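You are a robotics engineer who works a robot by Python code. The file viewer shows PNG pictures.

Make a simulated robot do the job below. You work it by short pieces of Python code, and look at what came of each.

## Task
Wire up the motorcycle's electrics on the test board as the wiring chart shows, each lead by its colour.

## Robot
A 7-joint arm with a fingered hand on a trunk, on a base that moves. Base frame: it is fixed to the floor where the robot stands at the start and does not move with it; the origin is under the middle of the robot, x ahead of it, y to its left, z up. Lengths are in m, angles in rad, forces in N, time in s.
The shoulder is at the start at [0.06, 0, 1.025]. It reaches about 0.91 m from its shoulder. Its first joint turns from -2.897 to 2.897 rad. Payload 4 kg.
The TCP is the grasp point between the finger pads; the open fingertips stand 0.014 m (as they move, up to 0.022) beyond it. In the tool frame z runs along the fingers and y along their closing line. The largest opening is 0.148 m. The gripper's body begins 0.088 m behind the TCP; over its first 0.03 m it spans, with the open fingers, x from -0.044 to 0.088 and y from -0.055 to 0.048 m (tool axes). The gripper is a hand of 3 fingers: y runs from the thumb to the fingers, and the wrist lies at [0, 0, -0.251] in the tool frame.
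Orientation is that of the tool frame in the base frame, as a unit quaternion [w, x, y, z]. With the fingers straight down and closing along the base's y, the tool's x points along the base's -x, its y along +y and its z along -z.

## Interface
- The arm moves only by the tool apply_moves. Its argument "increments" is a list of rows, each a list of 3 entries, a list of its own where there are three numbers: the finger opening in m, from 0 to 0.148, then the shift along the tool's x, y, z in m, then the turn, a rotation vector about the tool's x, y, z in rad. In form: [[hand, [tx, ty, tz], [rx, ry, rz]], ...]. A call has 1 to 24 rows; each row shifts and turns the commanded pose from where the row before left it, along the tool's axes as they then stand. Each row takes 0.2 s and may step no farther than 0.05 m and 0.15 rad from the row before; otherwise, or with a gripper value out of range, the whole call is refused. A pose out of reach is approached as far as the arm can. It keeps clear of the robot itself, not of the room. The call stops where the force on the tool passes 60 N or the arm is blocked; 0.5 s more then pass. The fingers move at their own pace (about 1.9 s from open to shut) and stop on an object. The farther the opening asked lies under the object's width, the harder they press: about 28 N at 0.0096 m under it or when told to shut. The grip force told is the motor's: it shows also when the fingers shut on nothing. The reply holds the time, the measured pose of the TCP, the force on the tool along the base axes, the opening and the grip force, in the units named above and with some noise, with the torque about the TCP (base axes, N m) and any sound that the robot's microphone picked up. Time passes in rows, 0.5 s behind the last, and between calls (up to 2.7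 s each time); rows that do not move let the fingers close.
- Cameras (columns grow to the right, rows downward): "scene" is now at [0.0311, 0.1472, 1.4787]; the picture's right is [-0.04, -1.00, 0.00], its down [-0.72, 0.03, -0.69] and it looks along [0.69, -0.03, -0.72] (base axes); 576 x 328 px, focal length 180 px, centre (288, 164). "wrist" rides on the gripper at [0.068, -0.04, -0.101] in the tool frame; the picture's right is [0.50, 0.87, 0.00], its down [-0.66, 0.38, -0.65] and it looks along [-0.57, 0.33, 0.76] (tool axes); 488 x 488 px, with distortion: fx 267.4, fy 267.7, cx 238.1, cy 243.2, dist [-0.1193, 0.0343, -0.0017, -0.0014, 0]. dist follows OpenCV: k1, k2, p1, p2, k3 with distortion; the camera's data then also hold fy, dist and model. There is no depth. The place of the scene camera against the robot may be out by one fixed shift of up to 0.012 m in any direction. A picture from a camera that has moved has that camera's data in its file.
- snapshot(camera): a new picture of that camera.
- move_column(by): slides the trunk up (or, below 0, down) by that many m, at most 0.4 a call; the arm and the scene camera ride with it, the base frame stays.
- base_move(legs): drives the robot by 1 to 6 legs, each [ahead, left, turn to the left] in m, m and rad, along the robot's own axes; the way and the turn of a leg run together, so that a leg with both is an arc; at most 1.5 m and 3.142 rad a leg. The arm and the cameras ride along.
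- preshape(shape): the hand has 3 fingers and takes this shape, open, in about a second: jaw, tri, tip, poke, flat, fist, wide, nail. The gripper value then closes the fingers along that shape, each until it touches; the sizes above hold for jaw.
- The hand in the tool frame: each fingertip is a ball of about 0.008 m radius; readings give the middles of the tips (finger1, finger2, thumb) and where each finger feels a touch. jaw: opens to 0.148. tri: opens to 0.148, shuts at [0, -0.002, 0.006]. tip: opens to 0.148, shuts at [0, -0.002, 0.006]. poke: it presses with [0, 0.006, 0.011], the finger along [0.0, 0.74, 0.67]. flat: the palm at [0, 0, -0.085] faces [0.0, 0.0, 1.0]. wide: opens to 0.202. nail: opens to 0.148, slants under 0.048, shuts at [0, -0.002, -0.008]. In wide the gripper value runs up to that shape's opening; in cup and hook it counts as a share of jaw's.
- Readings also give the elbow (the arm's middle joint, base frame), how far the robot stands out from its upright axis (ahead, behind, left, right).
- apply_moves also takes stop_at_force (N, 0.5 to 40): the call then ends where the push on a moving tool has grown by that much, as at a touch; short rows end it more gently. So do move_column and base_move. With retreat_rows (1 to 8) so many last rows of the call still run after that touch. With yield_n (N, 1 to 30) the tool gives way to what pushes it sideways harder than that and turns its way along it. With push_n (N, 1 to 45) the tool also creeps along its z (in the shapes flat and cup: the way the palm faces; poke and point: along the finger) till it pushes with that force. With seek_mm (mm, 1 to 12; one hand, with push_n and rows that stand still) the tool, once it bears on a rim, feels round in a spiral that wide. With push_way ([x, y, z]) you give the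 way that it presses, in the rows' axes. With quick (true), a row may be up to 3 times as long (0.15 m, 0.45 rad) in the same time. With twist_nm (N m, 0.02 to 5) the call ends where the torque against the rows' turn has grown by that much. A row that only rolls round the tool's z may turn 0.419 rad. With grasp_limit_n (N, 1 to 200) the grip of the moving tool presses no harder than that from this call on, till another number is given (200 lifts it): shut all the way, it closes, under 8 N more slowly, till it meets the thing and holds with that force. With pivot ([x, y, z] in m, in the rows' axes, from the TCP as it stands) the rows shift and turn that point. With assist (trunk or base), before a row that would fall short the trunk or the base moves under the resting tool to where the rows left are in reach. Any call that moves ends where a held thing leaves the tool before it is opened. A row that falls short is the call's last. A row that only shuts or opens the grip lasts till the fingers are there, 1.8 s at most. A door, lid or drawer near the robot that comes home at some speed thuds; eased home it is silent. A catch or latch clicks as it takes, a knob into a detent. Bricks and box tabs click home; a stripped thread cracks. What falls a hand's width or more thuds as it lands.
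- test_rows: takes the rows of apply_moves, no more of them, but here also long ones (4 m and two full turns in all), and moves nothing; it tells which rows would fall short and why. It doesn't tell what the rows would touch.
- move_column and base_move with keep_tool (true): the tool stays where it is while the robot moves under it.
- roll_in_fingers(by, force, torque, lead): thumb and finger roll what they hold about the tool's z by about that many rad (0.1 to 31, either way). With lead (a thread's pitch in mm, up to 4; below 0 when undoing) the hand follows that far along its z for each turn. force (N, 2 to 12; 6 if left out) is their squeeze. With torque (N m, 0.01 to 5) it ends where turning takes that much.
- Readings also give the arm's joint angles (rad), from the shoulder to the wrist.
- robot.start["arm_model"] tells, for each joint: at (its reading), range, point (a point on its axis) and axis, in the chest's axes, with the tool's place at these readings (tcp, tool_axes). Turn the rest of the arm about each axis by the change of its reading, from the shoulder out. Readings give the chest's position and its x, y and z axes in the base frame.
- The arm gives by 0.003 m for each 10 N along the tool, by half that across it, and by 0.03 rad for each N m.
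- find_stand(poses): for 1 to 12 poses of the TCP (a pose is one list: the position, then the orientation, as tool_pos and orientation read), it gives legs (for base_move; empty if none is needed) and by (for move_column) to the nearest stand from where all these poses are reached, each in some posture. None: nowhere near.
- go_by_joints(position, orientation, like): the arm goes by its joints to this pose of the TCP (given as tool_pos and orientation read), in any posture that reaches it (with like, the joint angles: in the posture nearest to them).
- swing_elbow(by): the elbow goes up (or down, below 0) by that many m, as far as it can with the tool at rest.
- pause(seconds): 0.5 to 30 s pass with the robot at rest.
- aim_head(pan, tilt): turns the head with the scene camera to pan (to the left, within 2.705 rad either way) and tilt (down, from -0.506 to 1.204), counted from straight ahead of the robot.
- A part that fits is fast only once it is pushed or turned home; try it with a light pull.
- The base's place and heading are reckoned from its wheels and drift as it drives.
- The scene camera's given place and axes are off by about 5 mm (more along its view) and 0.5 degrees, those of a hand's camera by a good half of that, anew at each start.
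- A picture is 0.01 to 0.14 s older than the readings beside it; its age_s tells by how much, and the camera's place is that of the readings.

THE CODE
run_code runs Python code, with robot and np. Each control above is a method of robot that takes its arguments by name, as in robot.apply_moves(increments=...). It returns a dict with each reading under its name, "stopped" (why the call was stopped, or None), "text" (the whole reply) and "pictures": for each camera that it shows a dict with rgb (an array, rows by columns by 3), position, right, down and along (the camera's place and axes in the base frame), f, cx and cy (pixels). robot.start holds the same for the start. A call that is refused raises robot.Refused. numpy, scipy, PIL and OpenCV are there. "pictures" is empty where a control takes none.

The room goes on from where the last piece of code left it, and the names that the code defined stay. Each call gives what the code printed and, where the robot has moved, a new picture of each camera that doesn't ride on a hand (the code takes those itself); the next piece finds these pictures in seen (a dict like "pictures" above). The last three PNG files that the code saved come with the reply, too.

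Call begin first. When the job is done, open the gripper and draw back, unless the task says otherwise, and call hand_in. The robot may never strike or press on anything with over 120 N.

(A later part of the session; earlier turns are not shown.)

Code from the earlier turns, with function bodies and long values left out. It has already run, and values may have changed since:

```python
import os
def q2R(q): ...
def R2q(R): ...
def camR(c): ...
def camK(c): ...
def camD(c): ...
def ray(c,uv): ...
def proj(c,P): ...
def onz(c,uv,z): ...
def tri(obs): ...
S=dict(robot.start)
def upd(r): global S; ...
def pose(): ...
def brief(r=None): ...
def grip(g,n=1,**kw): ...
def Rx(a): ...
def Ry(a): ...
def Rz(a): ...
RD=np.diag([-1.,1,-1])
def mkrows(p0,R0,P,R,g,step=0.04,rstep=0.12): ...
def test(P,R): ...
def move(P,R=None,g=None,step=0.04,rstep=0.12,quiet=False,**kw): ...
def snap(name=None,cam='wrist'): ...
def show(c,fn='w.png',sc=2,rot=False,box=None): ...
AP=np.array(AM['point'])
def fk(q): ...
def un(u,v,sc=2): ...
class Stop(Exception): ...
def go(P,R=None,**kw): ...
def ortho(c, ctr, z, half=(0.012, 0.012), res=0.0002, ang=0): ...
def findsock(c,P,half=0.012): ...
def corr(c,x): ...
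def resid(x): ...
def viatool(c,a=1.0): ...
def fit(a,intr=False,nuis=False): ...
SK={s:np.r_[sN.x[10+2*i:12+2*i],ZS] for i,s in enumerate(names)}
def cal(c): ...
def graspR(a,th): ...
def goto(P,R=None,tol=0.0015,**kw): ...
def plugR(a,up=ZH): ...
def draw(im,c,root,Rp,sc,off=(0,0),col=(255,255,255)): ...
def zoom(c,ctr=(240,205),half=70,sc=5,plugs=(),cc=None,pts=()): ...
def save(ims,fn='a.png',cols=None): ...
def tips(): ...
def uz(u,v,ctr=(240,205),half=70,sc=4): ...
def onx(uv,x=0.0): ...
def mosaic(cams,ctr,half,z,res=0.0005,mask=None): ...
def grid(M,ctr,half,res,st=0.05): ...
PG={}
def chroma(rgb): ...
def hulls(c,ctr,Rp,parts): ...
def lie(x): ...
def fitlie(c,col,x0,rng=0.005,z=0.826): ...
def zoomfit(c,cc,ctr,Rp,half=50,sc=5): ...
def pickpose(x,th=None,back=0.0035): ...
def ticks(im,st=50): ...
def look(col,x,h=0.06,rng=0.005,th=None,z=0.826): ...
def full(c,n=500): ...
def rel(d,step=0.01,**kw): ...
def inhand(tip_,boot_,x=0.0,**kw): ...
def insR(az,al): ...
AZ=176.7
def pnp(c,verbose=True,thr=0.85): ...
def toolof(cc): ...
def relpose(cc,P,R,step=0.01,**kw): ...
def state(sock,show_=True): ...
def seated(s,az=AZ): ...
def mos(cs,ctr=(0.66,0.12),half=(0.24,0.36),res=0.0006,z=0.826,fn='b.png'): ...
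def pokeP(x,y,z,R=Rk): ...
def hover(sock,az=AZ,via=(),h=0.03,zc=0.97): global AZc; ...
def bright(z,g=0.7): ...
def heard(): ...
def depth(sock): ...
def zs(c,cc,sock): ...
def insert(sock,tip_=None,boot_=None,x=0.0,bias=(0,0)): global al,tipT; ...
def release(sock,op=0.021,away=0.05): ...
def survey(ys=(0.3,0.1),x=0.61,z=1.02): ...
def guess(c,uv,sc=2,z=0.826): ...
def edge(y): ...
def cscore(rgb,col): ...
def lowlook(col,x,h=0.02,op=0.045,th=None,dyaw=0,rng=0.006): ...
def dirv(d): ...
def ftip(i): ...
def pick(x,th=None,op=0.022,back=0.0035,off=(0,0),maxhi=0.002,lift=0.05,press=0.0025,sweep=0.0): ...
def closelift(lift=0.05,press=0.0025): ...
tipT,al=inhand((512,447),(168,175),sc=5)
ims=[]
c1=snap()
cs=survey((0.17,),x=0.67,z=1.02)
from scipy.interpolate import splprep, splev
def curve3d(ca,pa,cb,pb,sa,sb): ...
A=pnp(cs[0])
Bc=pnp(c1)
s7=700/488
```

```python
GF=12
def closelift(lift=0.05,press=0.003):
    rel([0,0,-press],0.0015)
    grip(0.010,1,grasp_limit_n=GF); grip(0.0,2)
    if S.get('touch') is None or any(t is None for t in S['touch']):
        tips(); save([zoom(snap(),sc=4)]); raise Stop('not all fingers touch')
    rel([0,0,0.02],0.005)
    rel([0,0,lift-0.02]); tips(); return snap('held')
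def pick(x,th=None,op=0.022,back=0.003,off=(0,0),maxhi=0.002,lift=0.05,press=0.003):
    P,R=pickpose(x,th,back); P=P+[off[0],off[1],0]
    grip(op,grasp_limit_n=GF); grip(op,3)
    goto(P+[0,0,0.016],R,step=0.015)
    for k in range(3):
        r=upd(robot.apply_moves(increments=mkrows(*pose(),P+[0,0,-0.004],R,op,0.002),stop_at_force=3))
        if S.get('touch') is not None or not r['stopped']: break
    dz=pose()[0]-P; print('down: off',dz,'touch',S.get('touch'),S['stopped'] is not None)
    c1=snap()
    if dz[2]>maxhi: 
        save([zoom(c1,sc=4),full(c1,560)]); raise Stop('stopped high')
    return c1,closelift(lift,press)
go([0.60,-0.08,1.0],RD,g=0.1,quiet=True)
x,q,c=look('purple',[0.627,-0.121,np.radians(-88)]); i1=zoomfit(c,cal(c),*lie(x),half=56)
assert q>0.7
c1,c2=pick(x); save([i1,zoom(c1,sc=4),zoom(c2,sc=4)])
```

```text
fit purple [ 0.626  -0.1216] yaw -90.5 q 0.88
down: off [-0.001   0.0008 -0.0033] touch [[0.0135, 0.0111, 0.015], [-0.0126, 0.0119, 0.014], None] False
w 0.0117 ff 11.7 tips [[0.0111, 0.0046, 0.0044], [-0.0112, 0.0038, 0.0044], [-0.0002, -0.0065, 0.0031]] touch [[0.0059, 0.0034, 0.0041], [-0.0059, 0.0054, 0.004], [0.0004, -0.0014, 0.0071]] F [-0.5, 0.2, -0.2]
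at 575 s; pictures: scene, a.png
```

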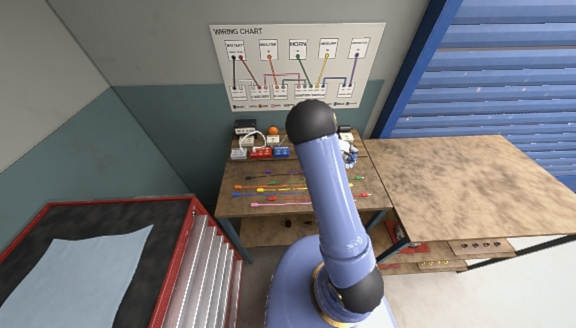

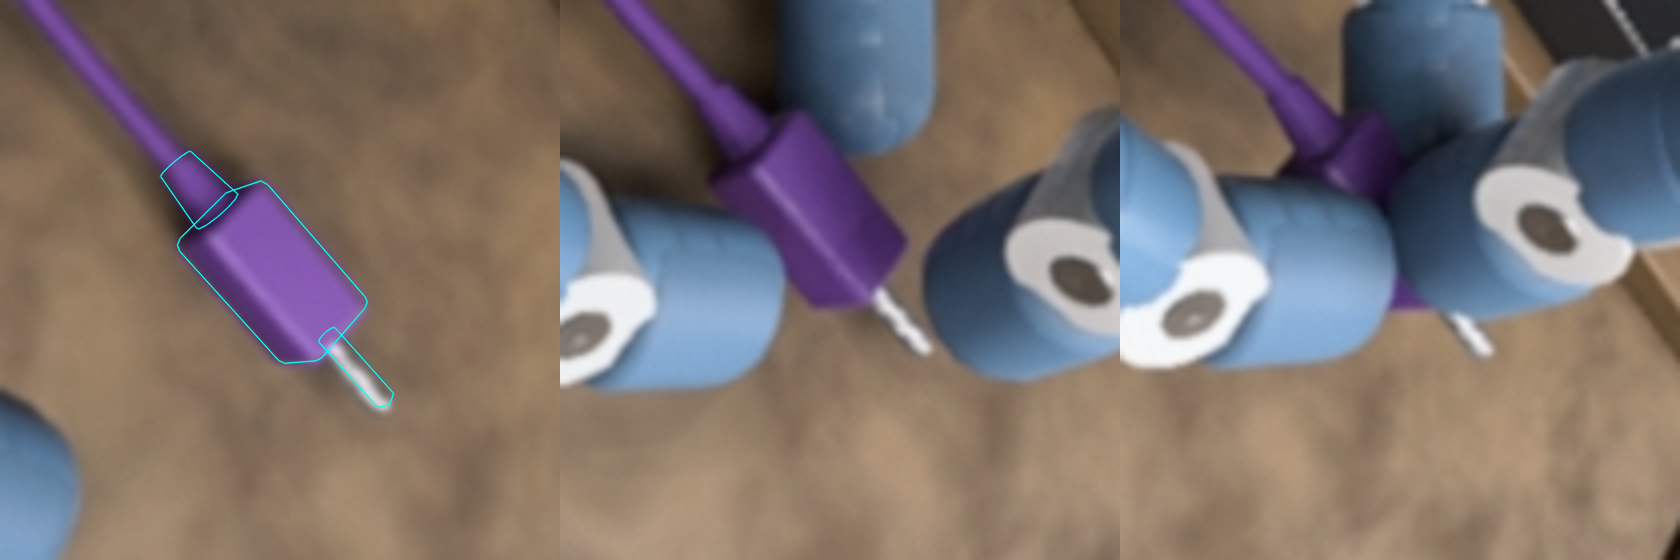

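```python
p,Rm=pose()
go([0.65,-0.15,0.89],Rm,step=0.01,quiet=True); go([0.655,-0.315,0.89],Rm,step=0.012,quiet=True); tips()
TIP0=np.array([0,-0.0135,0.0275]); AL0=41.0
c=hover('coil',via=[([0.70,-0.24,0.94],Rz(-30)@graspR(dirv(-90),10))],zc=0.94)
```

```text
w 0.0117 ff 12.2 tips [[0.0109, 0.005, 0.0033], [-0.0113, 0.0057, 0.0036], [0.0011, -0.0082, 0.0041]] touch [[0.0056, 0.005, 0.0044], [-0.0058, 0.0047, 0.0038], [-0.0007, -0.0032, 0.0076]] F [0.3, -0.2, -0.4]
w 0.0105 ff 12.2 tips [[0.0111, 0.0038, 0.0042], [-0.0108, 0.005, 0.0049], [-0.0001, -0.0051, 0.0017]] touch [[0.0062, 0.0031, 0.0036], [-0.0057, 0.0026, 0.0039], [-0.0007, 0.0002, 0.0064]] F [0.0, -0.2, 0.6]
at 586 s; pictures: scene, a.png
```

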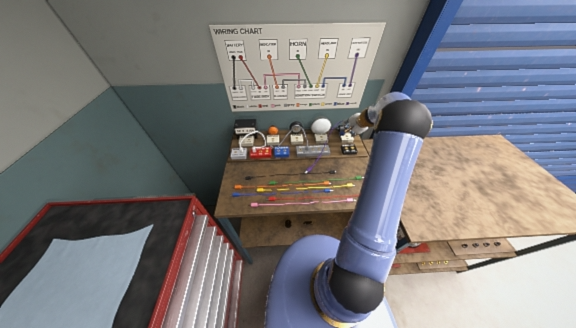

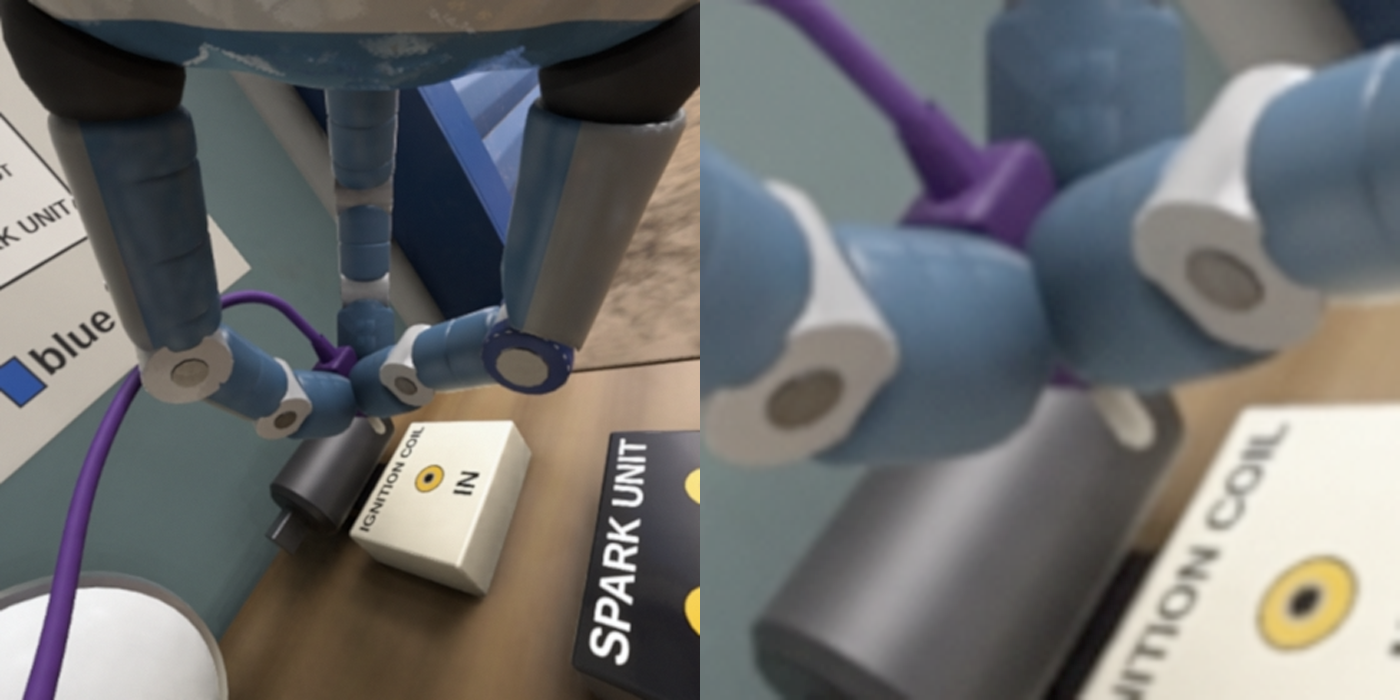

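```python
def insert(sock,tip_=None,boot_=None,x=0.0,bias=(0,0),hard=21):
    global tipT,al
    if tip_ is not None: tipT,al=inhand(tip_,boot_,x,sc=5)
    b=np.array([bias[0],bias[1],0.])
    Ri=insR(AZc,al-1); Pi=SK[sock]+b-Ri@tipT; ims=[]
    e,c,cc=depth(sock); relpose(cc,Pi+[0,0,0.004],Ri)
    for i in range(2):
        e,c,cc=depth(sock)
        if np.linalg.norm((e-b)[:2])<0.0006: break
        rel([b[0]-e[0],b[1]-e[1],0.003-e[2]],0.002)
    e,c,cc=depth(sock); ims.append(zs(c,cc,sock)); log=['start %s'%np.round(e*1000,1)]
    rel([b[0]-e[0],b[1]-e[1],-e[2]-0.004],0.001,stop_at_force=3)
    snapd=False; sq=False
    for i in range(18):
        e,c,cc=depth(sock); F=S['force']; h=heard(); log.append('%.1f:%.1f%s'%(-e[2]*1000,F[2],h or ''))
        if i==0: ims.append(zs(c,cc,sock))
        if any('snap' in t for t in h): snapd=True
        if snapd and (F[2]>10 or e[2]<-0.0148): break
        if (F[2]>5.5 and e[2]>-0.004) or F[2]>14.5 or e[2]<-0.018 or 'left the tool' in (S['stopped'] or ''): break
        if S.get('touch') is None or S['touch'][0] is None or S['touch'][1] is None: break
        if not sq and (e[2]<-0.0068 or (e[2]<-0.005 and F[2]>4.5)):
            grip(0.0,3,grasp_limit_n=hard); sq=True; log.append('squeeze')
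        rel([0,0,-0.002],0.001)
    ims.append(zs(c,cc,sock)); print(' | '.join(log)); print('end',np.round(e*1000,1),F); tips()
    if not snapd:
        save(ims); raise Stop('no snap')
    return ims
ims=insert('coil',(448,447),(220,118))
ims+=release('coil'); save(ims[1:],'b.png')
cs=survey((0.0,)); save([full(cs[0],976)])
```

```text
tip [ 0.     -0.0113  0.0316] len 0.0463 angle 34.3
start [0.3 0.2 4.9] | 3.0:1.5 | 5.0:3.0 | 7.8:2.8 | squeeze | 9.4:2.6 | 10.5:5.4 | 11.9:7.9 | 12.6:9.5 | 16.4:8.6['heard: snap']
end [ -1.7  -0.3 -16.4] [-2.6, 1.3, 8.6]
w 0.0096 ff 20.8 tips [[0.0111, 0.0038, 0.0042], [-0.0103, 0.0044, 0.0034], [0.0001, -0.0023, 0.0016]] touch [[0.0062, 0.005, 0.0035], [-0.0056, 0.0043, 0.0036], [0.0012, 0.0008, 0.0046]] F [-2.6, 1.3, 8.6]
pull [1.5, 1.1, -1.4] []
pnp ['spin', 'spout'] dx mm [0.1 0.1 0.2] res 0.01
at 610 s; pictures: scene, b.png, a.png
```

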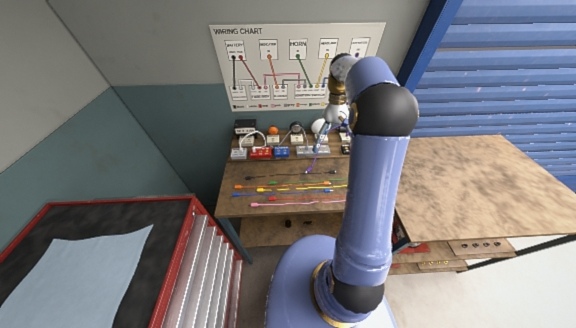

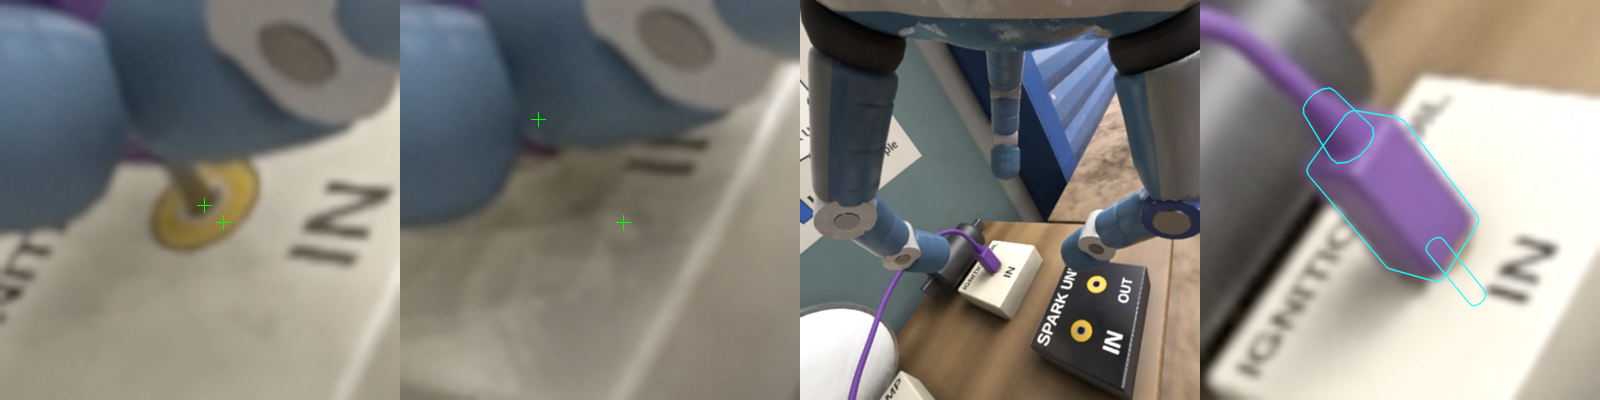

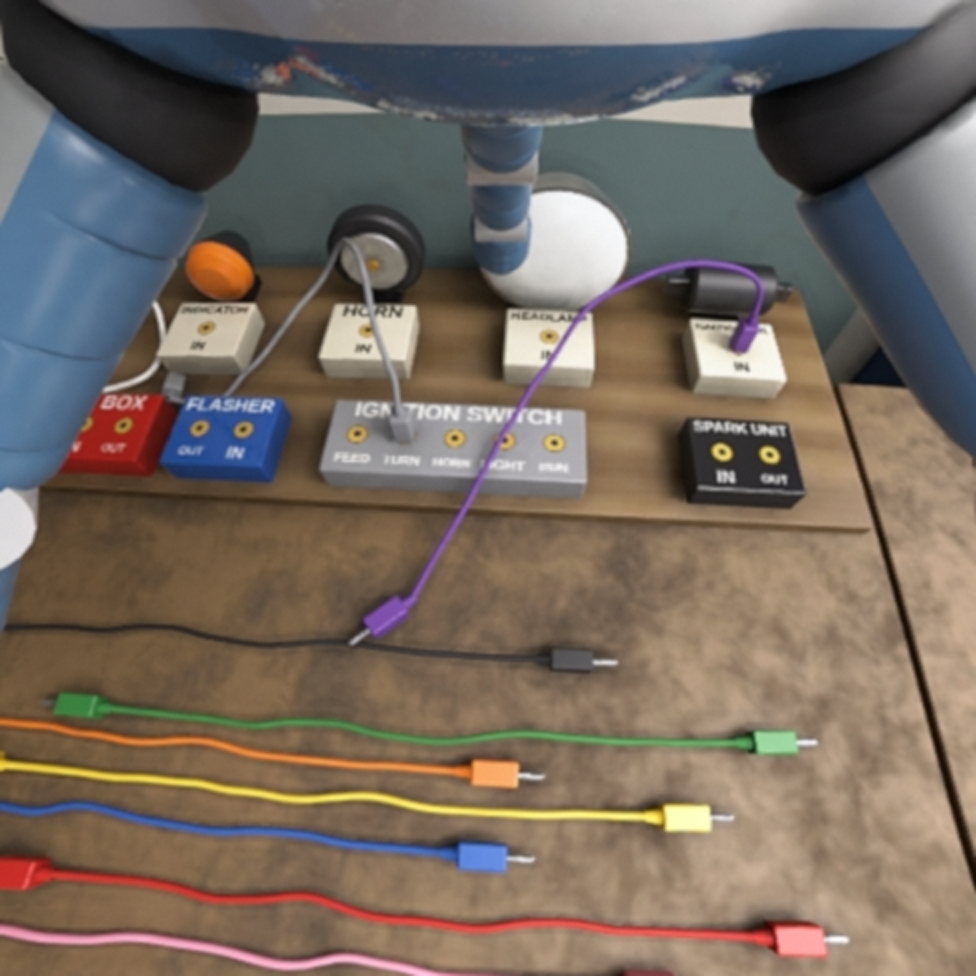

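```python
c=cs[0]; x,q=fitlie(c,'purple',guess(c,(386,616))+[np.radians(128)]); print(x,np.degrees(x[2]),q)
go([0.61,0.06,1.02],Rz(-110)@RD,g=0.1,quiet=True)
x,q,c=look('purple',x,h=0.08); i0=full(c,560)
x,q,c=lowlook('purple',x,h=0.028,op=0.04); i1=zoomfit(c,cal(c),*lie(x),half=56)
assert q>0.6
xx=[x[0],x[1],x[2]-np.radians(3)]
c1,c2=pick(xx,op=0.02); save([i0,i1,bright(zoom(c1,sc=4)),bright(zoom(c2,sc=4))],cols=2)
```

```text
[np.float64(0.6389017116132351), np.float64(0.065750287628636), np.float64(2.2374119831035397)] 128.19426366382868 0.9613612730236083
fit purple [0.6384 0.0657] yaw 129.4 q 0.91
fit purple [0.6389 0.0662] yaw 128.4 q 0.82 None [-0.54, -0.42, 0.0]
down: off [-0.0024 -0.0007 -0.002 ] touch [[0.0121, 0.0109, 0.0153], [-0.0118, 0.012, 0.0149], None] True
w 0.0053 ff 12.4 tips [[0.0108, 0.0042, 0.006], [-0.0113, 0.0062, 0.0047], [0.0003, -0.0035, 0.0034]] touch [[0.0063, 0.0052, 0.0066], [-0.0054, 0.0063, 0.0054], [-0.0001, 0.0014, 0.0073]] F [0.2, 0.6, -0.5]
at 630 s; pictures: scene, a.png
```

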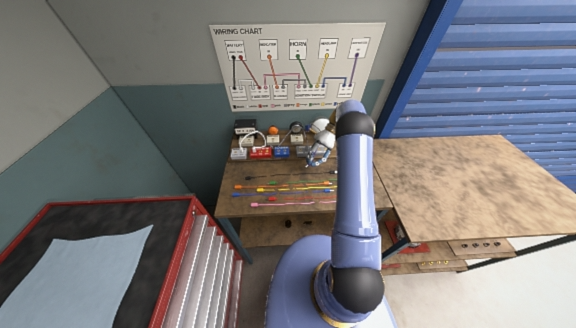

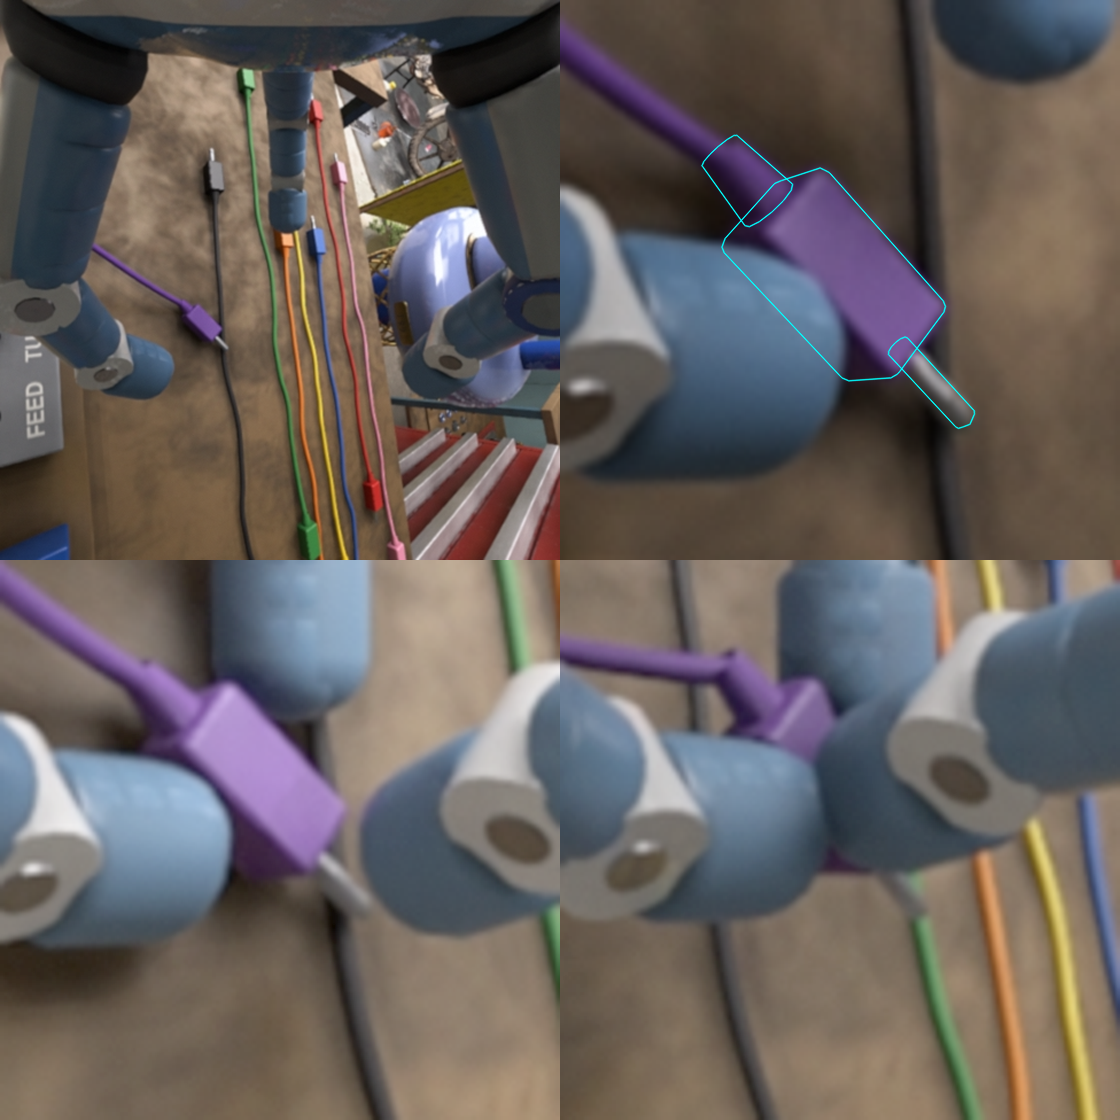

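```python
TIP0=np.array([0,-0.012,0.030]); AL0=37.0
c=hover('spout',via=[([0.65,0.0,0.93],graspR(dirv(150),10)),([0.68,-0.10,0.94],insR(AZ,AL0))],zc=0.93,h=0.014)
```

```text
w 0.0065 ff 11.9 tips [[0.0113, 0.0042, 0.0049], [-0.0109, 0.0046, 0.0052], [0.0002, -0.0032, 0.003]] touch [[0.006, 0.0043, 0.0049], [-0.0053, 0.0039, 0.005], [0.0002, 0.0013, 0.0063]] F [0.8, 0.0, 0.6]
at 638 s; pictures: scene, a.png
```

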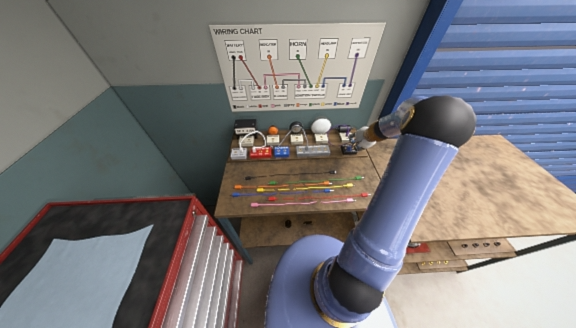

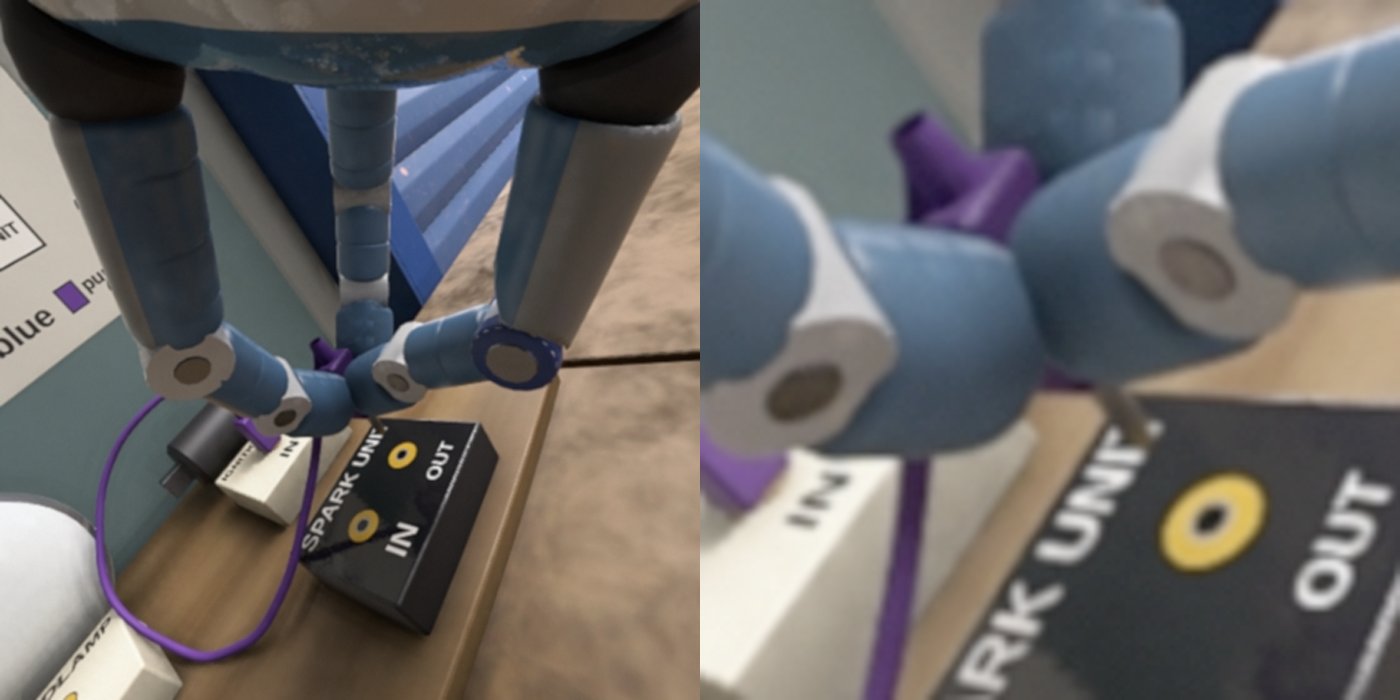

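```python
ims=insert('spout',(446,445),(205,122))
ims+=release('spout'); save(ims[1:],'b.png')
cs=survey((-0.02,)); save([full(cs[0],800)])
```

```text
tip [ 0.     -0.0111  0.0314] len 0.0458 angle 37.1
start [0.5 0.3 3.2] | 3.6:1.1 | 3.8:2.8 | 5.4:3.3 | 7.2:4.0 | squeeze | 8.2:5.1 | 9.3:7.3 | 10.6:9.8 | 13.3:8.8['heard: snap'] | 14.7:10.0 | 15.2:11.7
end [ -3.1   0.4 -15.2] [-1.6, 0.2, 11.7]
w 0.0068 ff 21.3 tips [[0.0113, 0.0042, 0.0049], [-0.0113, 0.005, 0.0048], [0.0003, -0.0002, 0.0008]] touch [[0.0062, 0.0043, 0.0052], [-0.0059, 0.005, 0.0046], [-0.0004, 0.0033, 0.0052]] F [-1.6, 0.2, 11.7]
pull [1.9, 1.4, -0.4, -2.1] []
pnp ['head', 'spin'] dx mm [0.8 0.  0. ] res 0.03
move [ 0.61 -0.02  1.02] err 0.0046 0.007 F [-0.4, -0.8, 0.3] w 0.0699 0.0 stop None
at 663 s; pictures: scene, b.png, a.png
```

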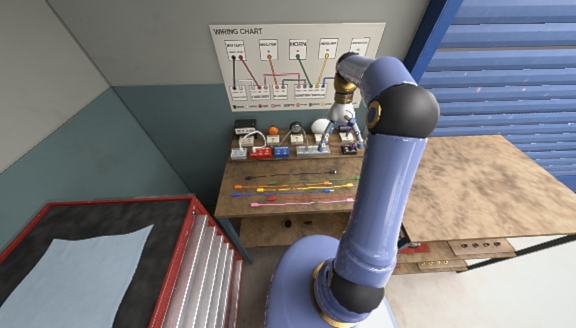

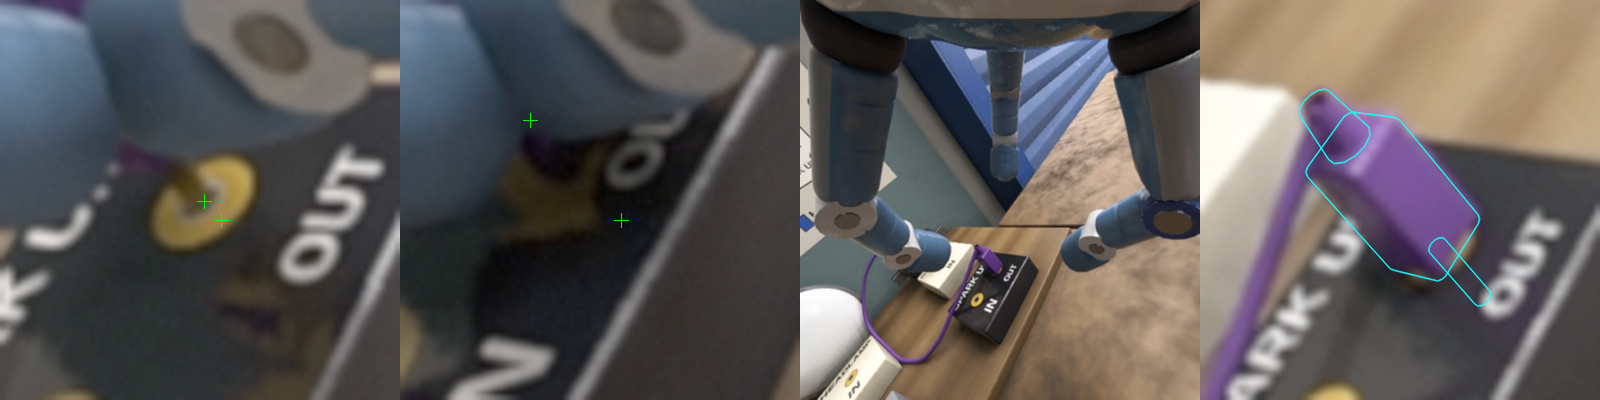

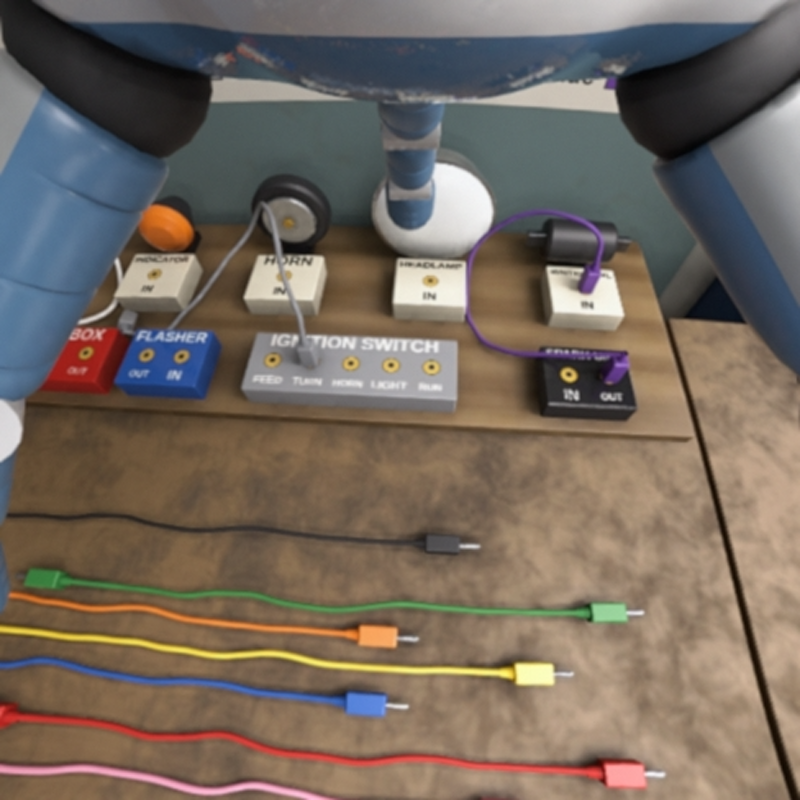

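```python
import inspect
src=open(insert.__code__.co_filename).read() if os.path.exists(insert.__code__.co_filename) else None
def insert(sock,tip_=None,boot_=None,x=0.0,bias=(0,0),hard=21):
    global tipT,al
    if tip_ is not None: tipT,al=inhand(tip_,boot_,x,sc=5)
    b=np.array([bias[0],bias[1],0.])
    Ri=insR(AZc,al-1); Pi=SK[sock]+b-Ri@tipT; ims=[]
    e,c,cc=depth(sock); relpose(cc,Pi+[0,0,0.004],Ri)
    for i in range(2):
        e,c,cc=depth(sock)
        if np.linalg.norm((e-b)[:2])<0.0006: break
        rel([b[0]-e[0],b[1]-e[1],0.003-e[2]],0.002)
    e,c,cc=depth(sock); ims.append(zs(c,cc,sock)); log=['start %s'%np.round(e*1000,1)]
    rel([b[0]-e[0],b[1]-e[1],-e[2]-0.004],0.001,stop_at_force=3)
    snapd=False; sq=False
    for i in range(18):
        e,c,cc=depth(sock); F=S['force']; h=heard(); log.append('%.1f:%.1f%s'%(-e[2]*1000,F[2],h or ''))
        if i==0: ims.append(zs(c,cc,sock))
        if any('snap' in t for t in h): snapd=True
        if snapd and (F[2]>10 or e[2]<-0.0148): break
        if (F[2]>5.5 and e[2]>-0.004) or F[2]>14.5 or e[2]<-0.018 or 'left the tool' in (S['stopped'] or ''): break
        if S.get('touch') is None or S['touch'][0] is None or S['touch'][1] is None: break
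        if not sq and (e[2]<-0.0068 or (e[2]<-0.005 and F[2]>4.5)):
            grip(0.0,3,grasp_limit_n=hard); sq=True; log.append('squeeze')
        l=np.clip(0.4*(b-e)[:2],-0.0005,0.0005)
        rel([l[0],l[1],-0.002],0.0012)
    ims.append(zs(c,cc,sock)); print(' | '.join(log)); print('end',np.round(e*1000,1),F); tips()
    if not snapd:
        save(ims); raise Stop('no snap')
    return ims
go([0.60,0.30,1.02],Rz(-110)@RD,g=0.1,quiet=True)
x,q,c=look('black',PG['blackL']); i1=zoomfit(c,cal(c),*lie(x),half=56)
save([i1]); assert q>0.55
c1,c2=pick(x); save([i1,bright(zoom(c1,sc=4)),bright(zoom(c2,sc=4))],'b.png')
p,Rm=pose()
go([0.64,0.38,0.90],Rm,step=0.012,quiet=True); go([0.64,0.57,0.90],Rm,step=0.012,quiet=True); tips()
c=hover('minus',az=195,via=[([0.68,0.47,0.95],graspR(dirv(130),10))],zc=0.95,h=0.025)
```

```text
fit black [0.6217 0.3454] yaw 95.6 q 0.40
Traceback (most recent call last):
  File "code83", line 34, in <module>
    save([i1]); assert q>0.55
                       ^^^^^^
AssertionError
at 669 s; pictures: scene, a.png
```

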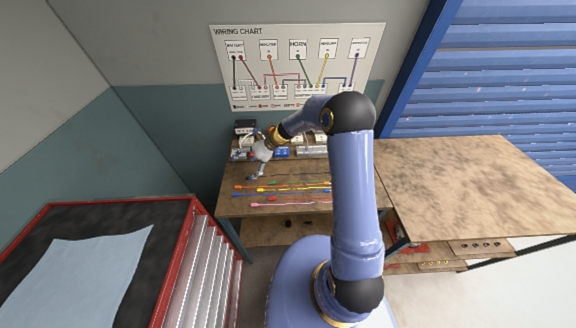

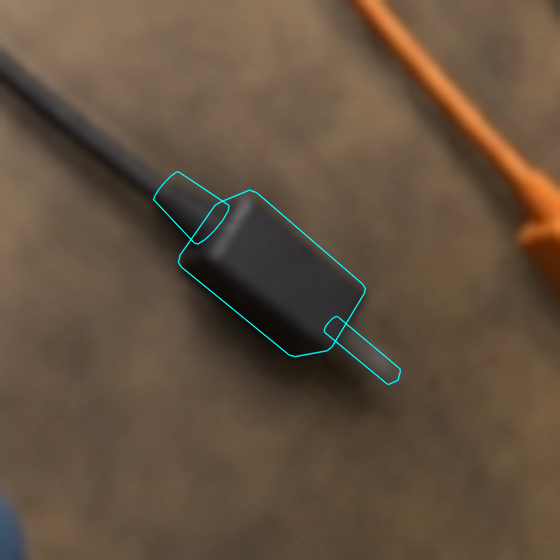

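```python
c1,c2=pick(x); save([bright(zoom(c1,sc=4)),bright(zoom(c2,sc=4))],'b.png')
p,Rm=pose()
go([0.64,0.38,0.90],Rm,step=0.012,quiet=True); go([0.64,0.57,0.90],Rm,step=0.012,quiet=True); tips()
c=hover('minus',az=195,via=[([0.68,0.47,0.95],graspR(dirv(130),10))],zc=0.95,h=0.025)
```

```text
down: off [-0.0001  0.0007 -0.0016] touch [[0.0132, 0.0128, 0.0151], [-0.0118, 0.0132, 0.0151], None] True
w 0.0131 ff 12.3 tips [[0.0108, 0.0037, 0.0041], [-0.0113, 0.0039, 0.004], [0.0004, -0.0067, 0.002]] touch [[0.0057, 0.0045, 0.0047], [-0.0065, 0.004, 0.0037], [-0.0001, -0.0022, 0.0057]] F [-0.4, -0.2, 0.8]
w 0.0135 ff 11.5 tips [[0.0108, 0.0037, 0.0041], [-0.0117, 0.0043, 0.0032], [0.0001, -0.008, 0.0033]] touch [[0.0062, 0.004, 0.0045], [-0.0066, 0.0045, 0.0038], [0.0006, -0.0032, 0.007]] F [0.0, 0.6, -0.1]
Traceback (most recent call last):
  File "code84", line 5, in <module>
    c=hover('minus',az=195,via=[([0.68,0.47,0.95],graspR(dirv(130),10))],zc=0.95,h=0.025)
  File "code46", line 6, in hover
    for P,R in via: go(P,R,step=0.02,rstep=0.1,quiet=True)
                    ~~^^^^^^^^^^^^^^^^^^^^^^^^^^^^^^^^^^^^
  File "code11", line 6, in go
    if not t.startswith('every row'): raise Stop(t)
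                                      ^^^^^^^^^^^^^
Stop: would fall short: row 4 (row 4: the arm is stretched; short by 0.009 m and 0.07 rad; the last pose is in reach with the trunk moved by 0.05 m; with assist the robot looks for a place from which the rows are in reach)
fingertips at the last pose, as now bent (base frame): [[0.689, 0.474, 0.945], [0.672, 0.46, 0.945], [0.673, 0.476, 0.948]]
at 688 s; pictures: scene, b.png
```

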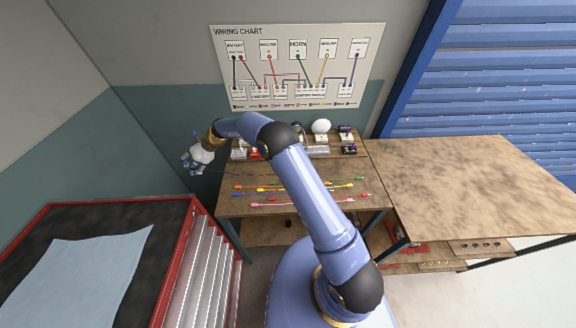

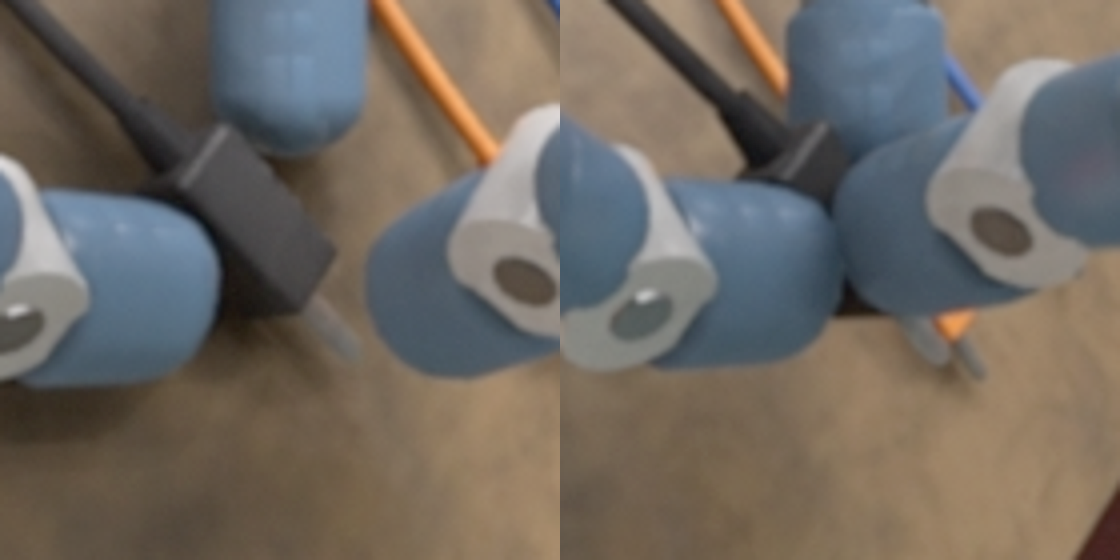

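```python
c=hover('minus',az=195,via=[([0.62,0.44,0.94],graspR(dirv(130),10)),([0.70,0.41,0.96],insR(195,AL0))],zc=0.955,h=0.025)
```

```text
w 0.0117 ff 11.9 tips [[0.0106, 0.0023, 0.0047], [-0.0123, 0.0018, 0.0049], [-0.0004, -0.0066, 0.0021]] touch [[0.0059, 0.002, 0.0042], [-0.0063, 0.0013, 0.0043], [0.0002, -0.0021, 0.0064]] F [0.3, -0.7, -0.6]
at 698 s; pictures: scene, a.png
```

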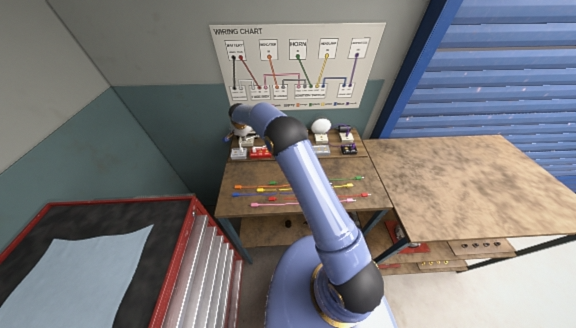

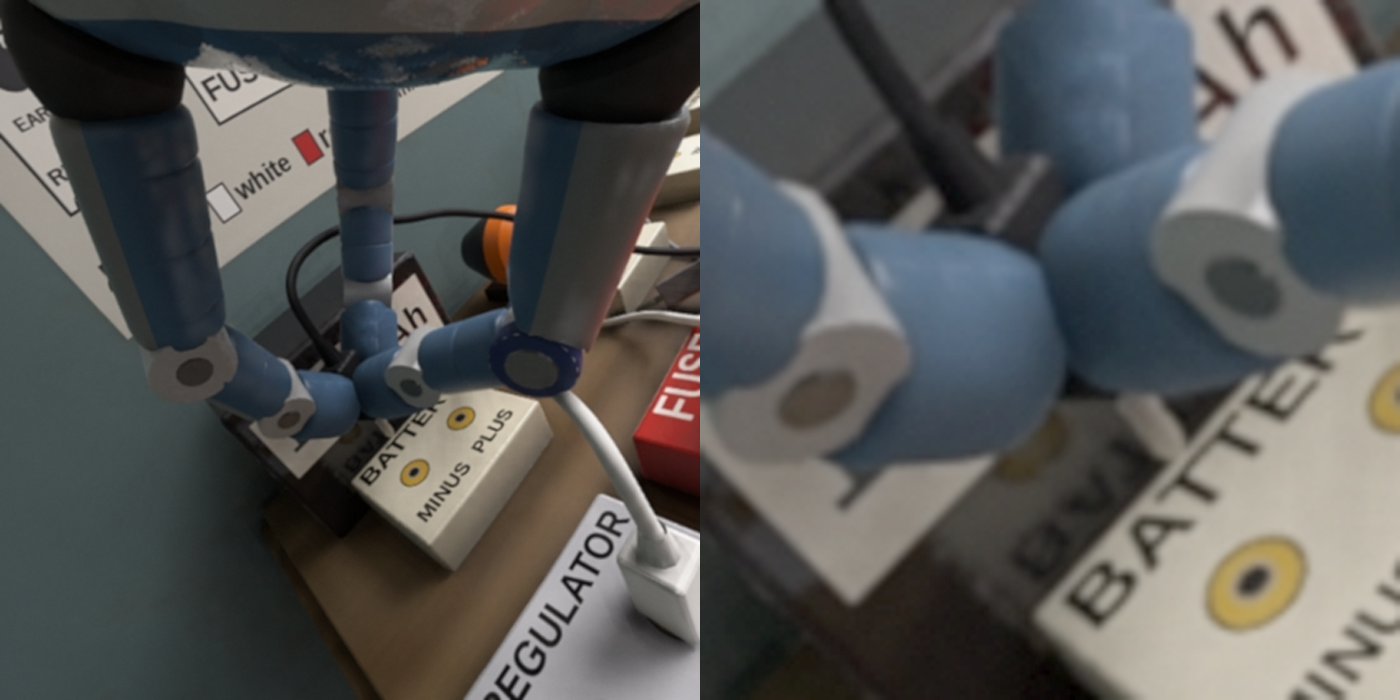

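```python
ims=insert('minus',(478,460),(222,128))
ims+=release('minus'); save(ims[1:],'b.png')
cs=survey((0.27,)); save([full(cs[0],976)])
```

```text
tip [ 0.     -0.0149  0.0312] len 0.0470 angle 39.0
no sockets seen
no sockets seen
no sockets seen
no sockets seen
no sockets seen
no sockets seen
no sockets seen
no sockets seen
start [-0.3  0.4  3.9] | 3.9:1.3 | 5.2:3.1 | 8.0:3.6 | squeeze | 8.8:3.9 | 9.8:6.7 | 10.4:8.3 | 10.6:10.5 | 14.2:9.0['heard: snap'] | 15.6:9.2
end [ -1.3  -0.4 -15.6] [-6.3, -1.2, 9.2]
w 0.0097 ff 20.9 tips [[0.0107, 0.0029, 0.0055], [-0.0115, 0.003, 0.0055], [0.0003, -0.0044, 0.0015]] touch [[0.0063, 0.0029, 0.0052], [-0.0054, 0.0033, 0.0046], [-0.0003, -0.0035, 0.0083]] F [-6.3, -1.2, 9.2]
pull [3.4, 2.4, 0.8, 0.2, -1.0, -2.3] []
pnp ['plus', 'ind', 'earth'] dx mm [-0.2 -0.1  0. ] res 0.16
move [0.61 0.27 1.02] err 0.0041 0.005 F [0.2, -0.8, 0.7] w 0.0688 0.0 stop None
at 723 s; pictures: scene, b.png, a.png
```

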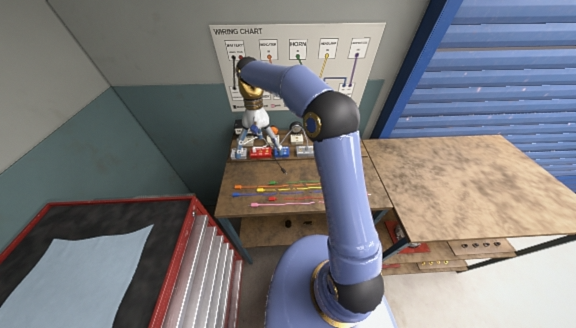

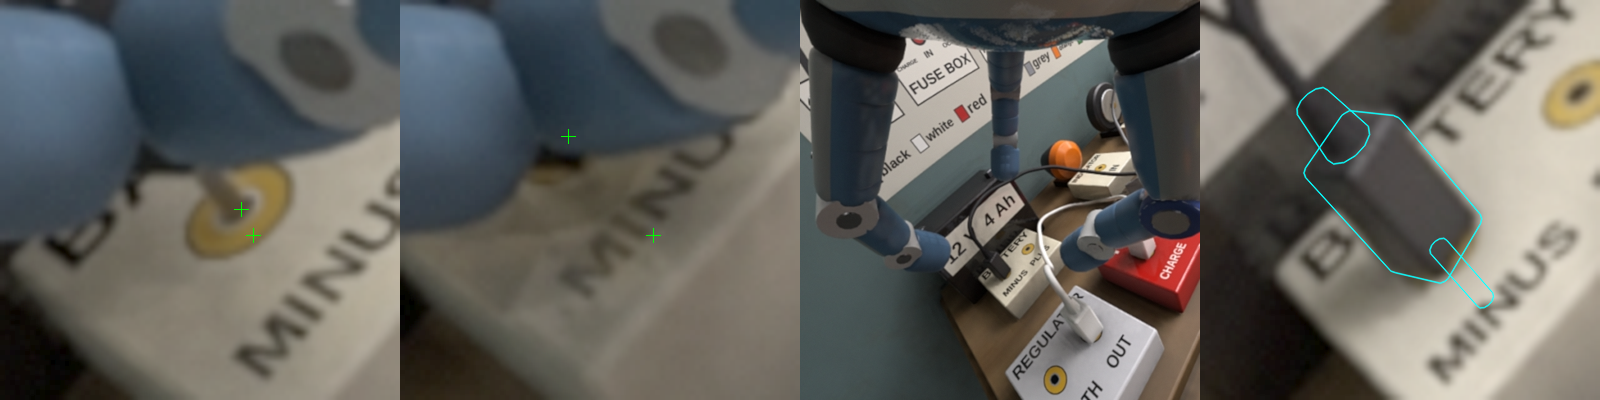

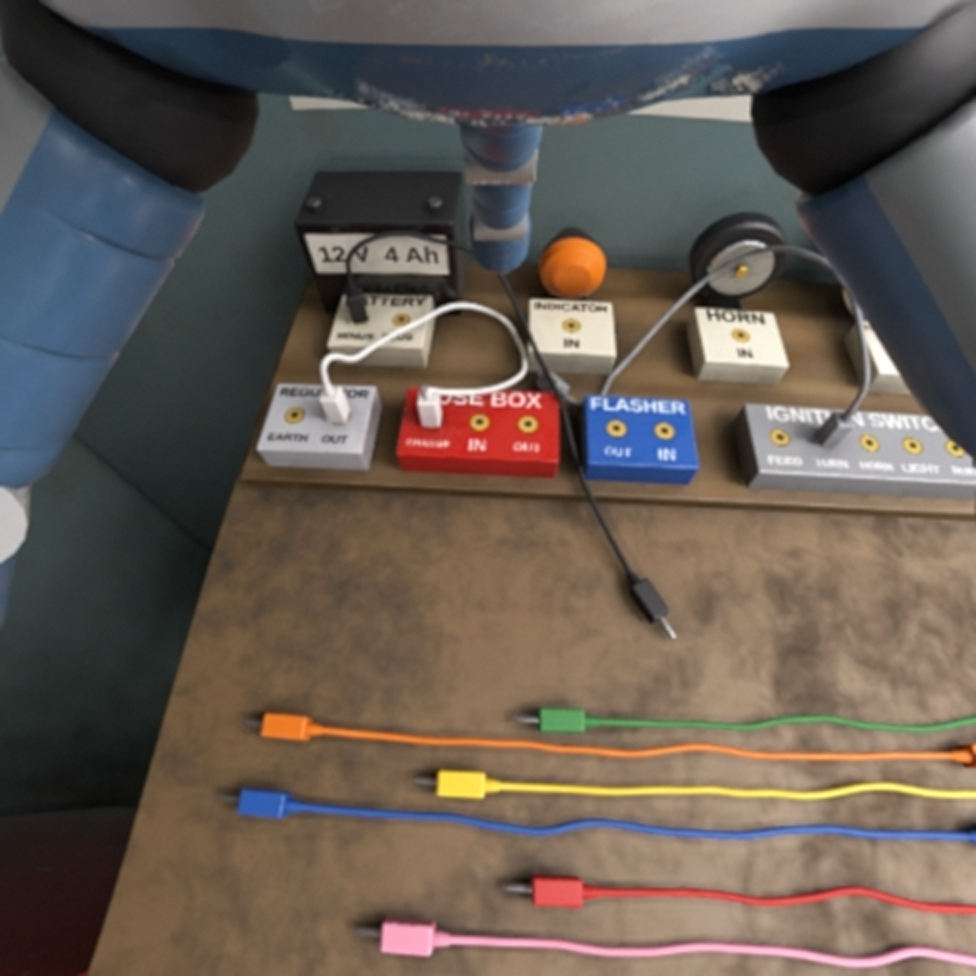

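```python
c=cs[0]; x,q=fitlie(c,'black',guess(c,(650,600))+[np.radians(-150)]); print(x,np.degrees(x[2]),q)
i1=zoomfit(c,cal(c),*lie(x),half=40,sc=6); save([i1])
def wristd(P,R): return np.linalg.norm(P-0.251*R[:,2]-(np.array(S['chest position'])+[0.06,0,0]))
for th in (45,42,39):
  for dy in (0,6,12):
    P,R=pickpose([x[0],x[1],x[2]+np.radians(dy)],th)
    kn=[P+R@np.array([s*0.053,0.030,-0.038]) for s in(1,-1)]
    print(th,dy,'%.3f'%wristd(P,R),'%.3f'%wristd(P+[0,0,0.06],R),kn)
print(np.linalg.norm(AP[3]-AP[1])+np.linalg.norm(AP[5]-AP[3]))
```

```text
[np.float64(0.6497806800388498), np.float64(0.18259000552470778), np.float64(-2.67680456480144)] -153.3696041444756 0.36565432739666864
45 0 0.669 0.671 [array([0.6732, 0.2536, 0.846 ]), array([0.7208, 0.1589, 0.846 ])]
45 6 0.665 0.667 [array([0.6657, 0.2557, 0.846 ]), array([0.7228, 0.1664, 0.846 ])]
45 12 0.659 0.661 [array([0.658, 0.257, 0.846]), array([0.7241, 0.1742, 0.846 ])]
42 0 0.659 0.662 [array([0.6724, 0.2532, 0.8484]), array([0.7199, 0.1585, 0.8484])]
42 6 0.655 0.658 [array([0.6649, 0.2552, 0.8484]), array([0.7221, 0.1659, 0.8484])]
42 12 0.650 0.653 [array([0.6572, 0.2564, 0.8484]), array([0.7234, 0.1736, 0.8484])]
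39 0 0.648 0.652 [array([0.6715, 0.2528, 0.8507]), array([0.719 , 0.158 , 0.8507])]
39 6 0.645 0.649 [array([0.664 , 0.2547, 0.8507]), array([0.7212, 0.1654, 0.8507])]
39 12 0.640 0.644 [array([0.6564, 0.2558, 0.8507]), array([0.7226, 0.1729, 0.8507])]
0.6640812949707859
at 723 s; pictures: a.png
```

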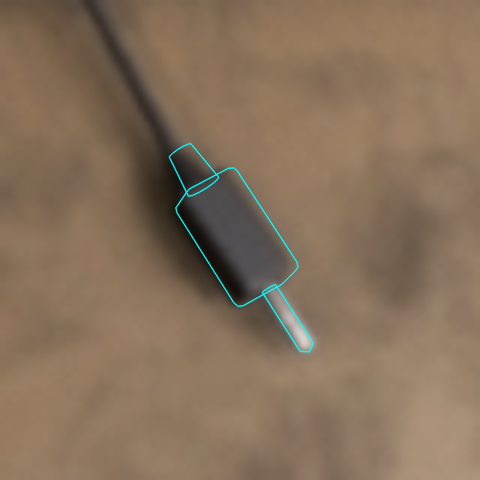

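```python
def relocate(col,x,xt,rng=0.004):
    xr=[x[0],x[1],x[2]+np.pi]; P,R=pickpose(xr)
    goto(P+[0,0,0.07],R,g=0.1,tol=0.004)
    c=snap(); x,q=fitlie(c,col,x,rng); print('fit',x,np.degrees(x[2]),q); i1=zoomfit(c,cal(c),*lie(x),half=50)
    if q<(0.25 if col=='black' else 0.6): save([i1]); raise Stop('fit')
    xr=[x[0],x[1],x[2]+np.pi]
    c1,c2=pick(xr,back=0.002,lift=0.025)
    Pt,Rt=pickpose([xt[0],xt[1],xt[2]+np.pi],45,0.002)
    goto(Pt+[0,0,0.02],Rt,step=0.01,rstep=0.1)
    rel([0,0,-0.026],0.002,stop_at_force=2.5); print('set down',pose()[0]-Pt)
    grip(0.024); rel([0,0,0.03],0.006); c3=snap(); rel([-0.02,0,0.07],0.02); grip(0.1)
    return [i1,full(c2,500),full(c3,500)]
go([0.58,0.18,1.0],Rz(50)@RD,g=0.1,quiet=True)
xt=[0.638,0.178,np.radians(-113)]
ims=relocate('black',x,xt)
x,q,c=look('black',xt,h=0.075); ims.append(zoomfit(c,cal(c),*lie(x),half=50)); save(ims)
```

```text
fit [np.float64(0.6491976382914069), np.float64(0.18501010658411698), np.float64(-2.626841586218046)] -150.50693633974458 0.47370375484151256
down: off [-0.0013  0.0003 -0.0017] touch [[0.0123, 0.0129, 0.0152], [-0.0125, 0.0119, 0.0158], None] True
w 0.0119 ff 12.4 tips [[0.0122, 0.0038, 0.0035], [-0.0112, 0.004, 0.0036], [-0.0002, -0.0074, 0.0036]] touch [[0.0068, 0.0037, 0.0051], [-0.0058, 0.0034, 0.0046], [-0.0003, -0.0031, 0.0063]] F [0.1, -0.7, -0.1]
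set down [-0.0005  0.0024 -0.0054]
Traceback (most recent call last):
  File "code88", line 17, in <module>
    x,q,c=look('black',xt,h=0.075); ims.append(zoomfit(c,cal(c),*lie(x),half=50)); save(ims)
          ~~~~^^^^^^^^^^^^^^^^^^^^
  File "code32", line 4, in look
    goto(P+[0,0,h],R,g=0.1,tol=0.004);
    ~~~~^^^^^^^^^^^^^^^^^^^^^^^^^^^^^
  File "code21", line 13, in goto
    go(P,R,**kw)
    ~~^^^^^^^^^^
  File "code11", line 6, in go
    if not t.startswith('every row'): raise Stop(t)
                                      ^^^^^^^^^^^^^
Stop: would fall short: row 8, 9, 10, 11, 12, 13 (row 8: joint 5, 6 at its end (1 is at the shoulder); short by 0.003 m and 0.244 rad; another posture of the arm reaches the last pose; with assist the robot looks for a place from which the rows are in reach)
fingertips at the last pose, as now bent (base frame): [[0.602, 0.216, 0.892], [0.694, 0.177, 0.892], [0.624, 0.14, 0.954]]
at 754 s; pictures: scene
```

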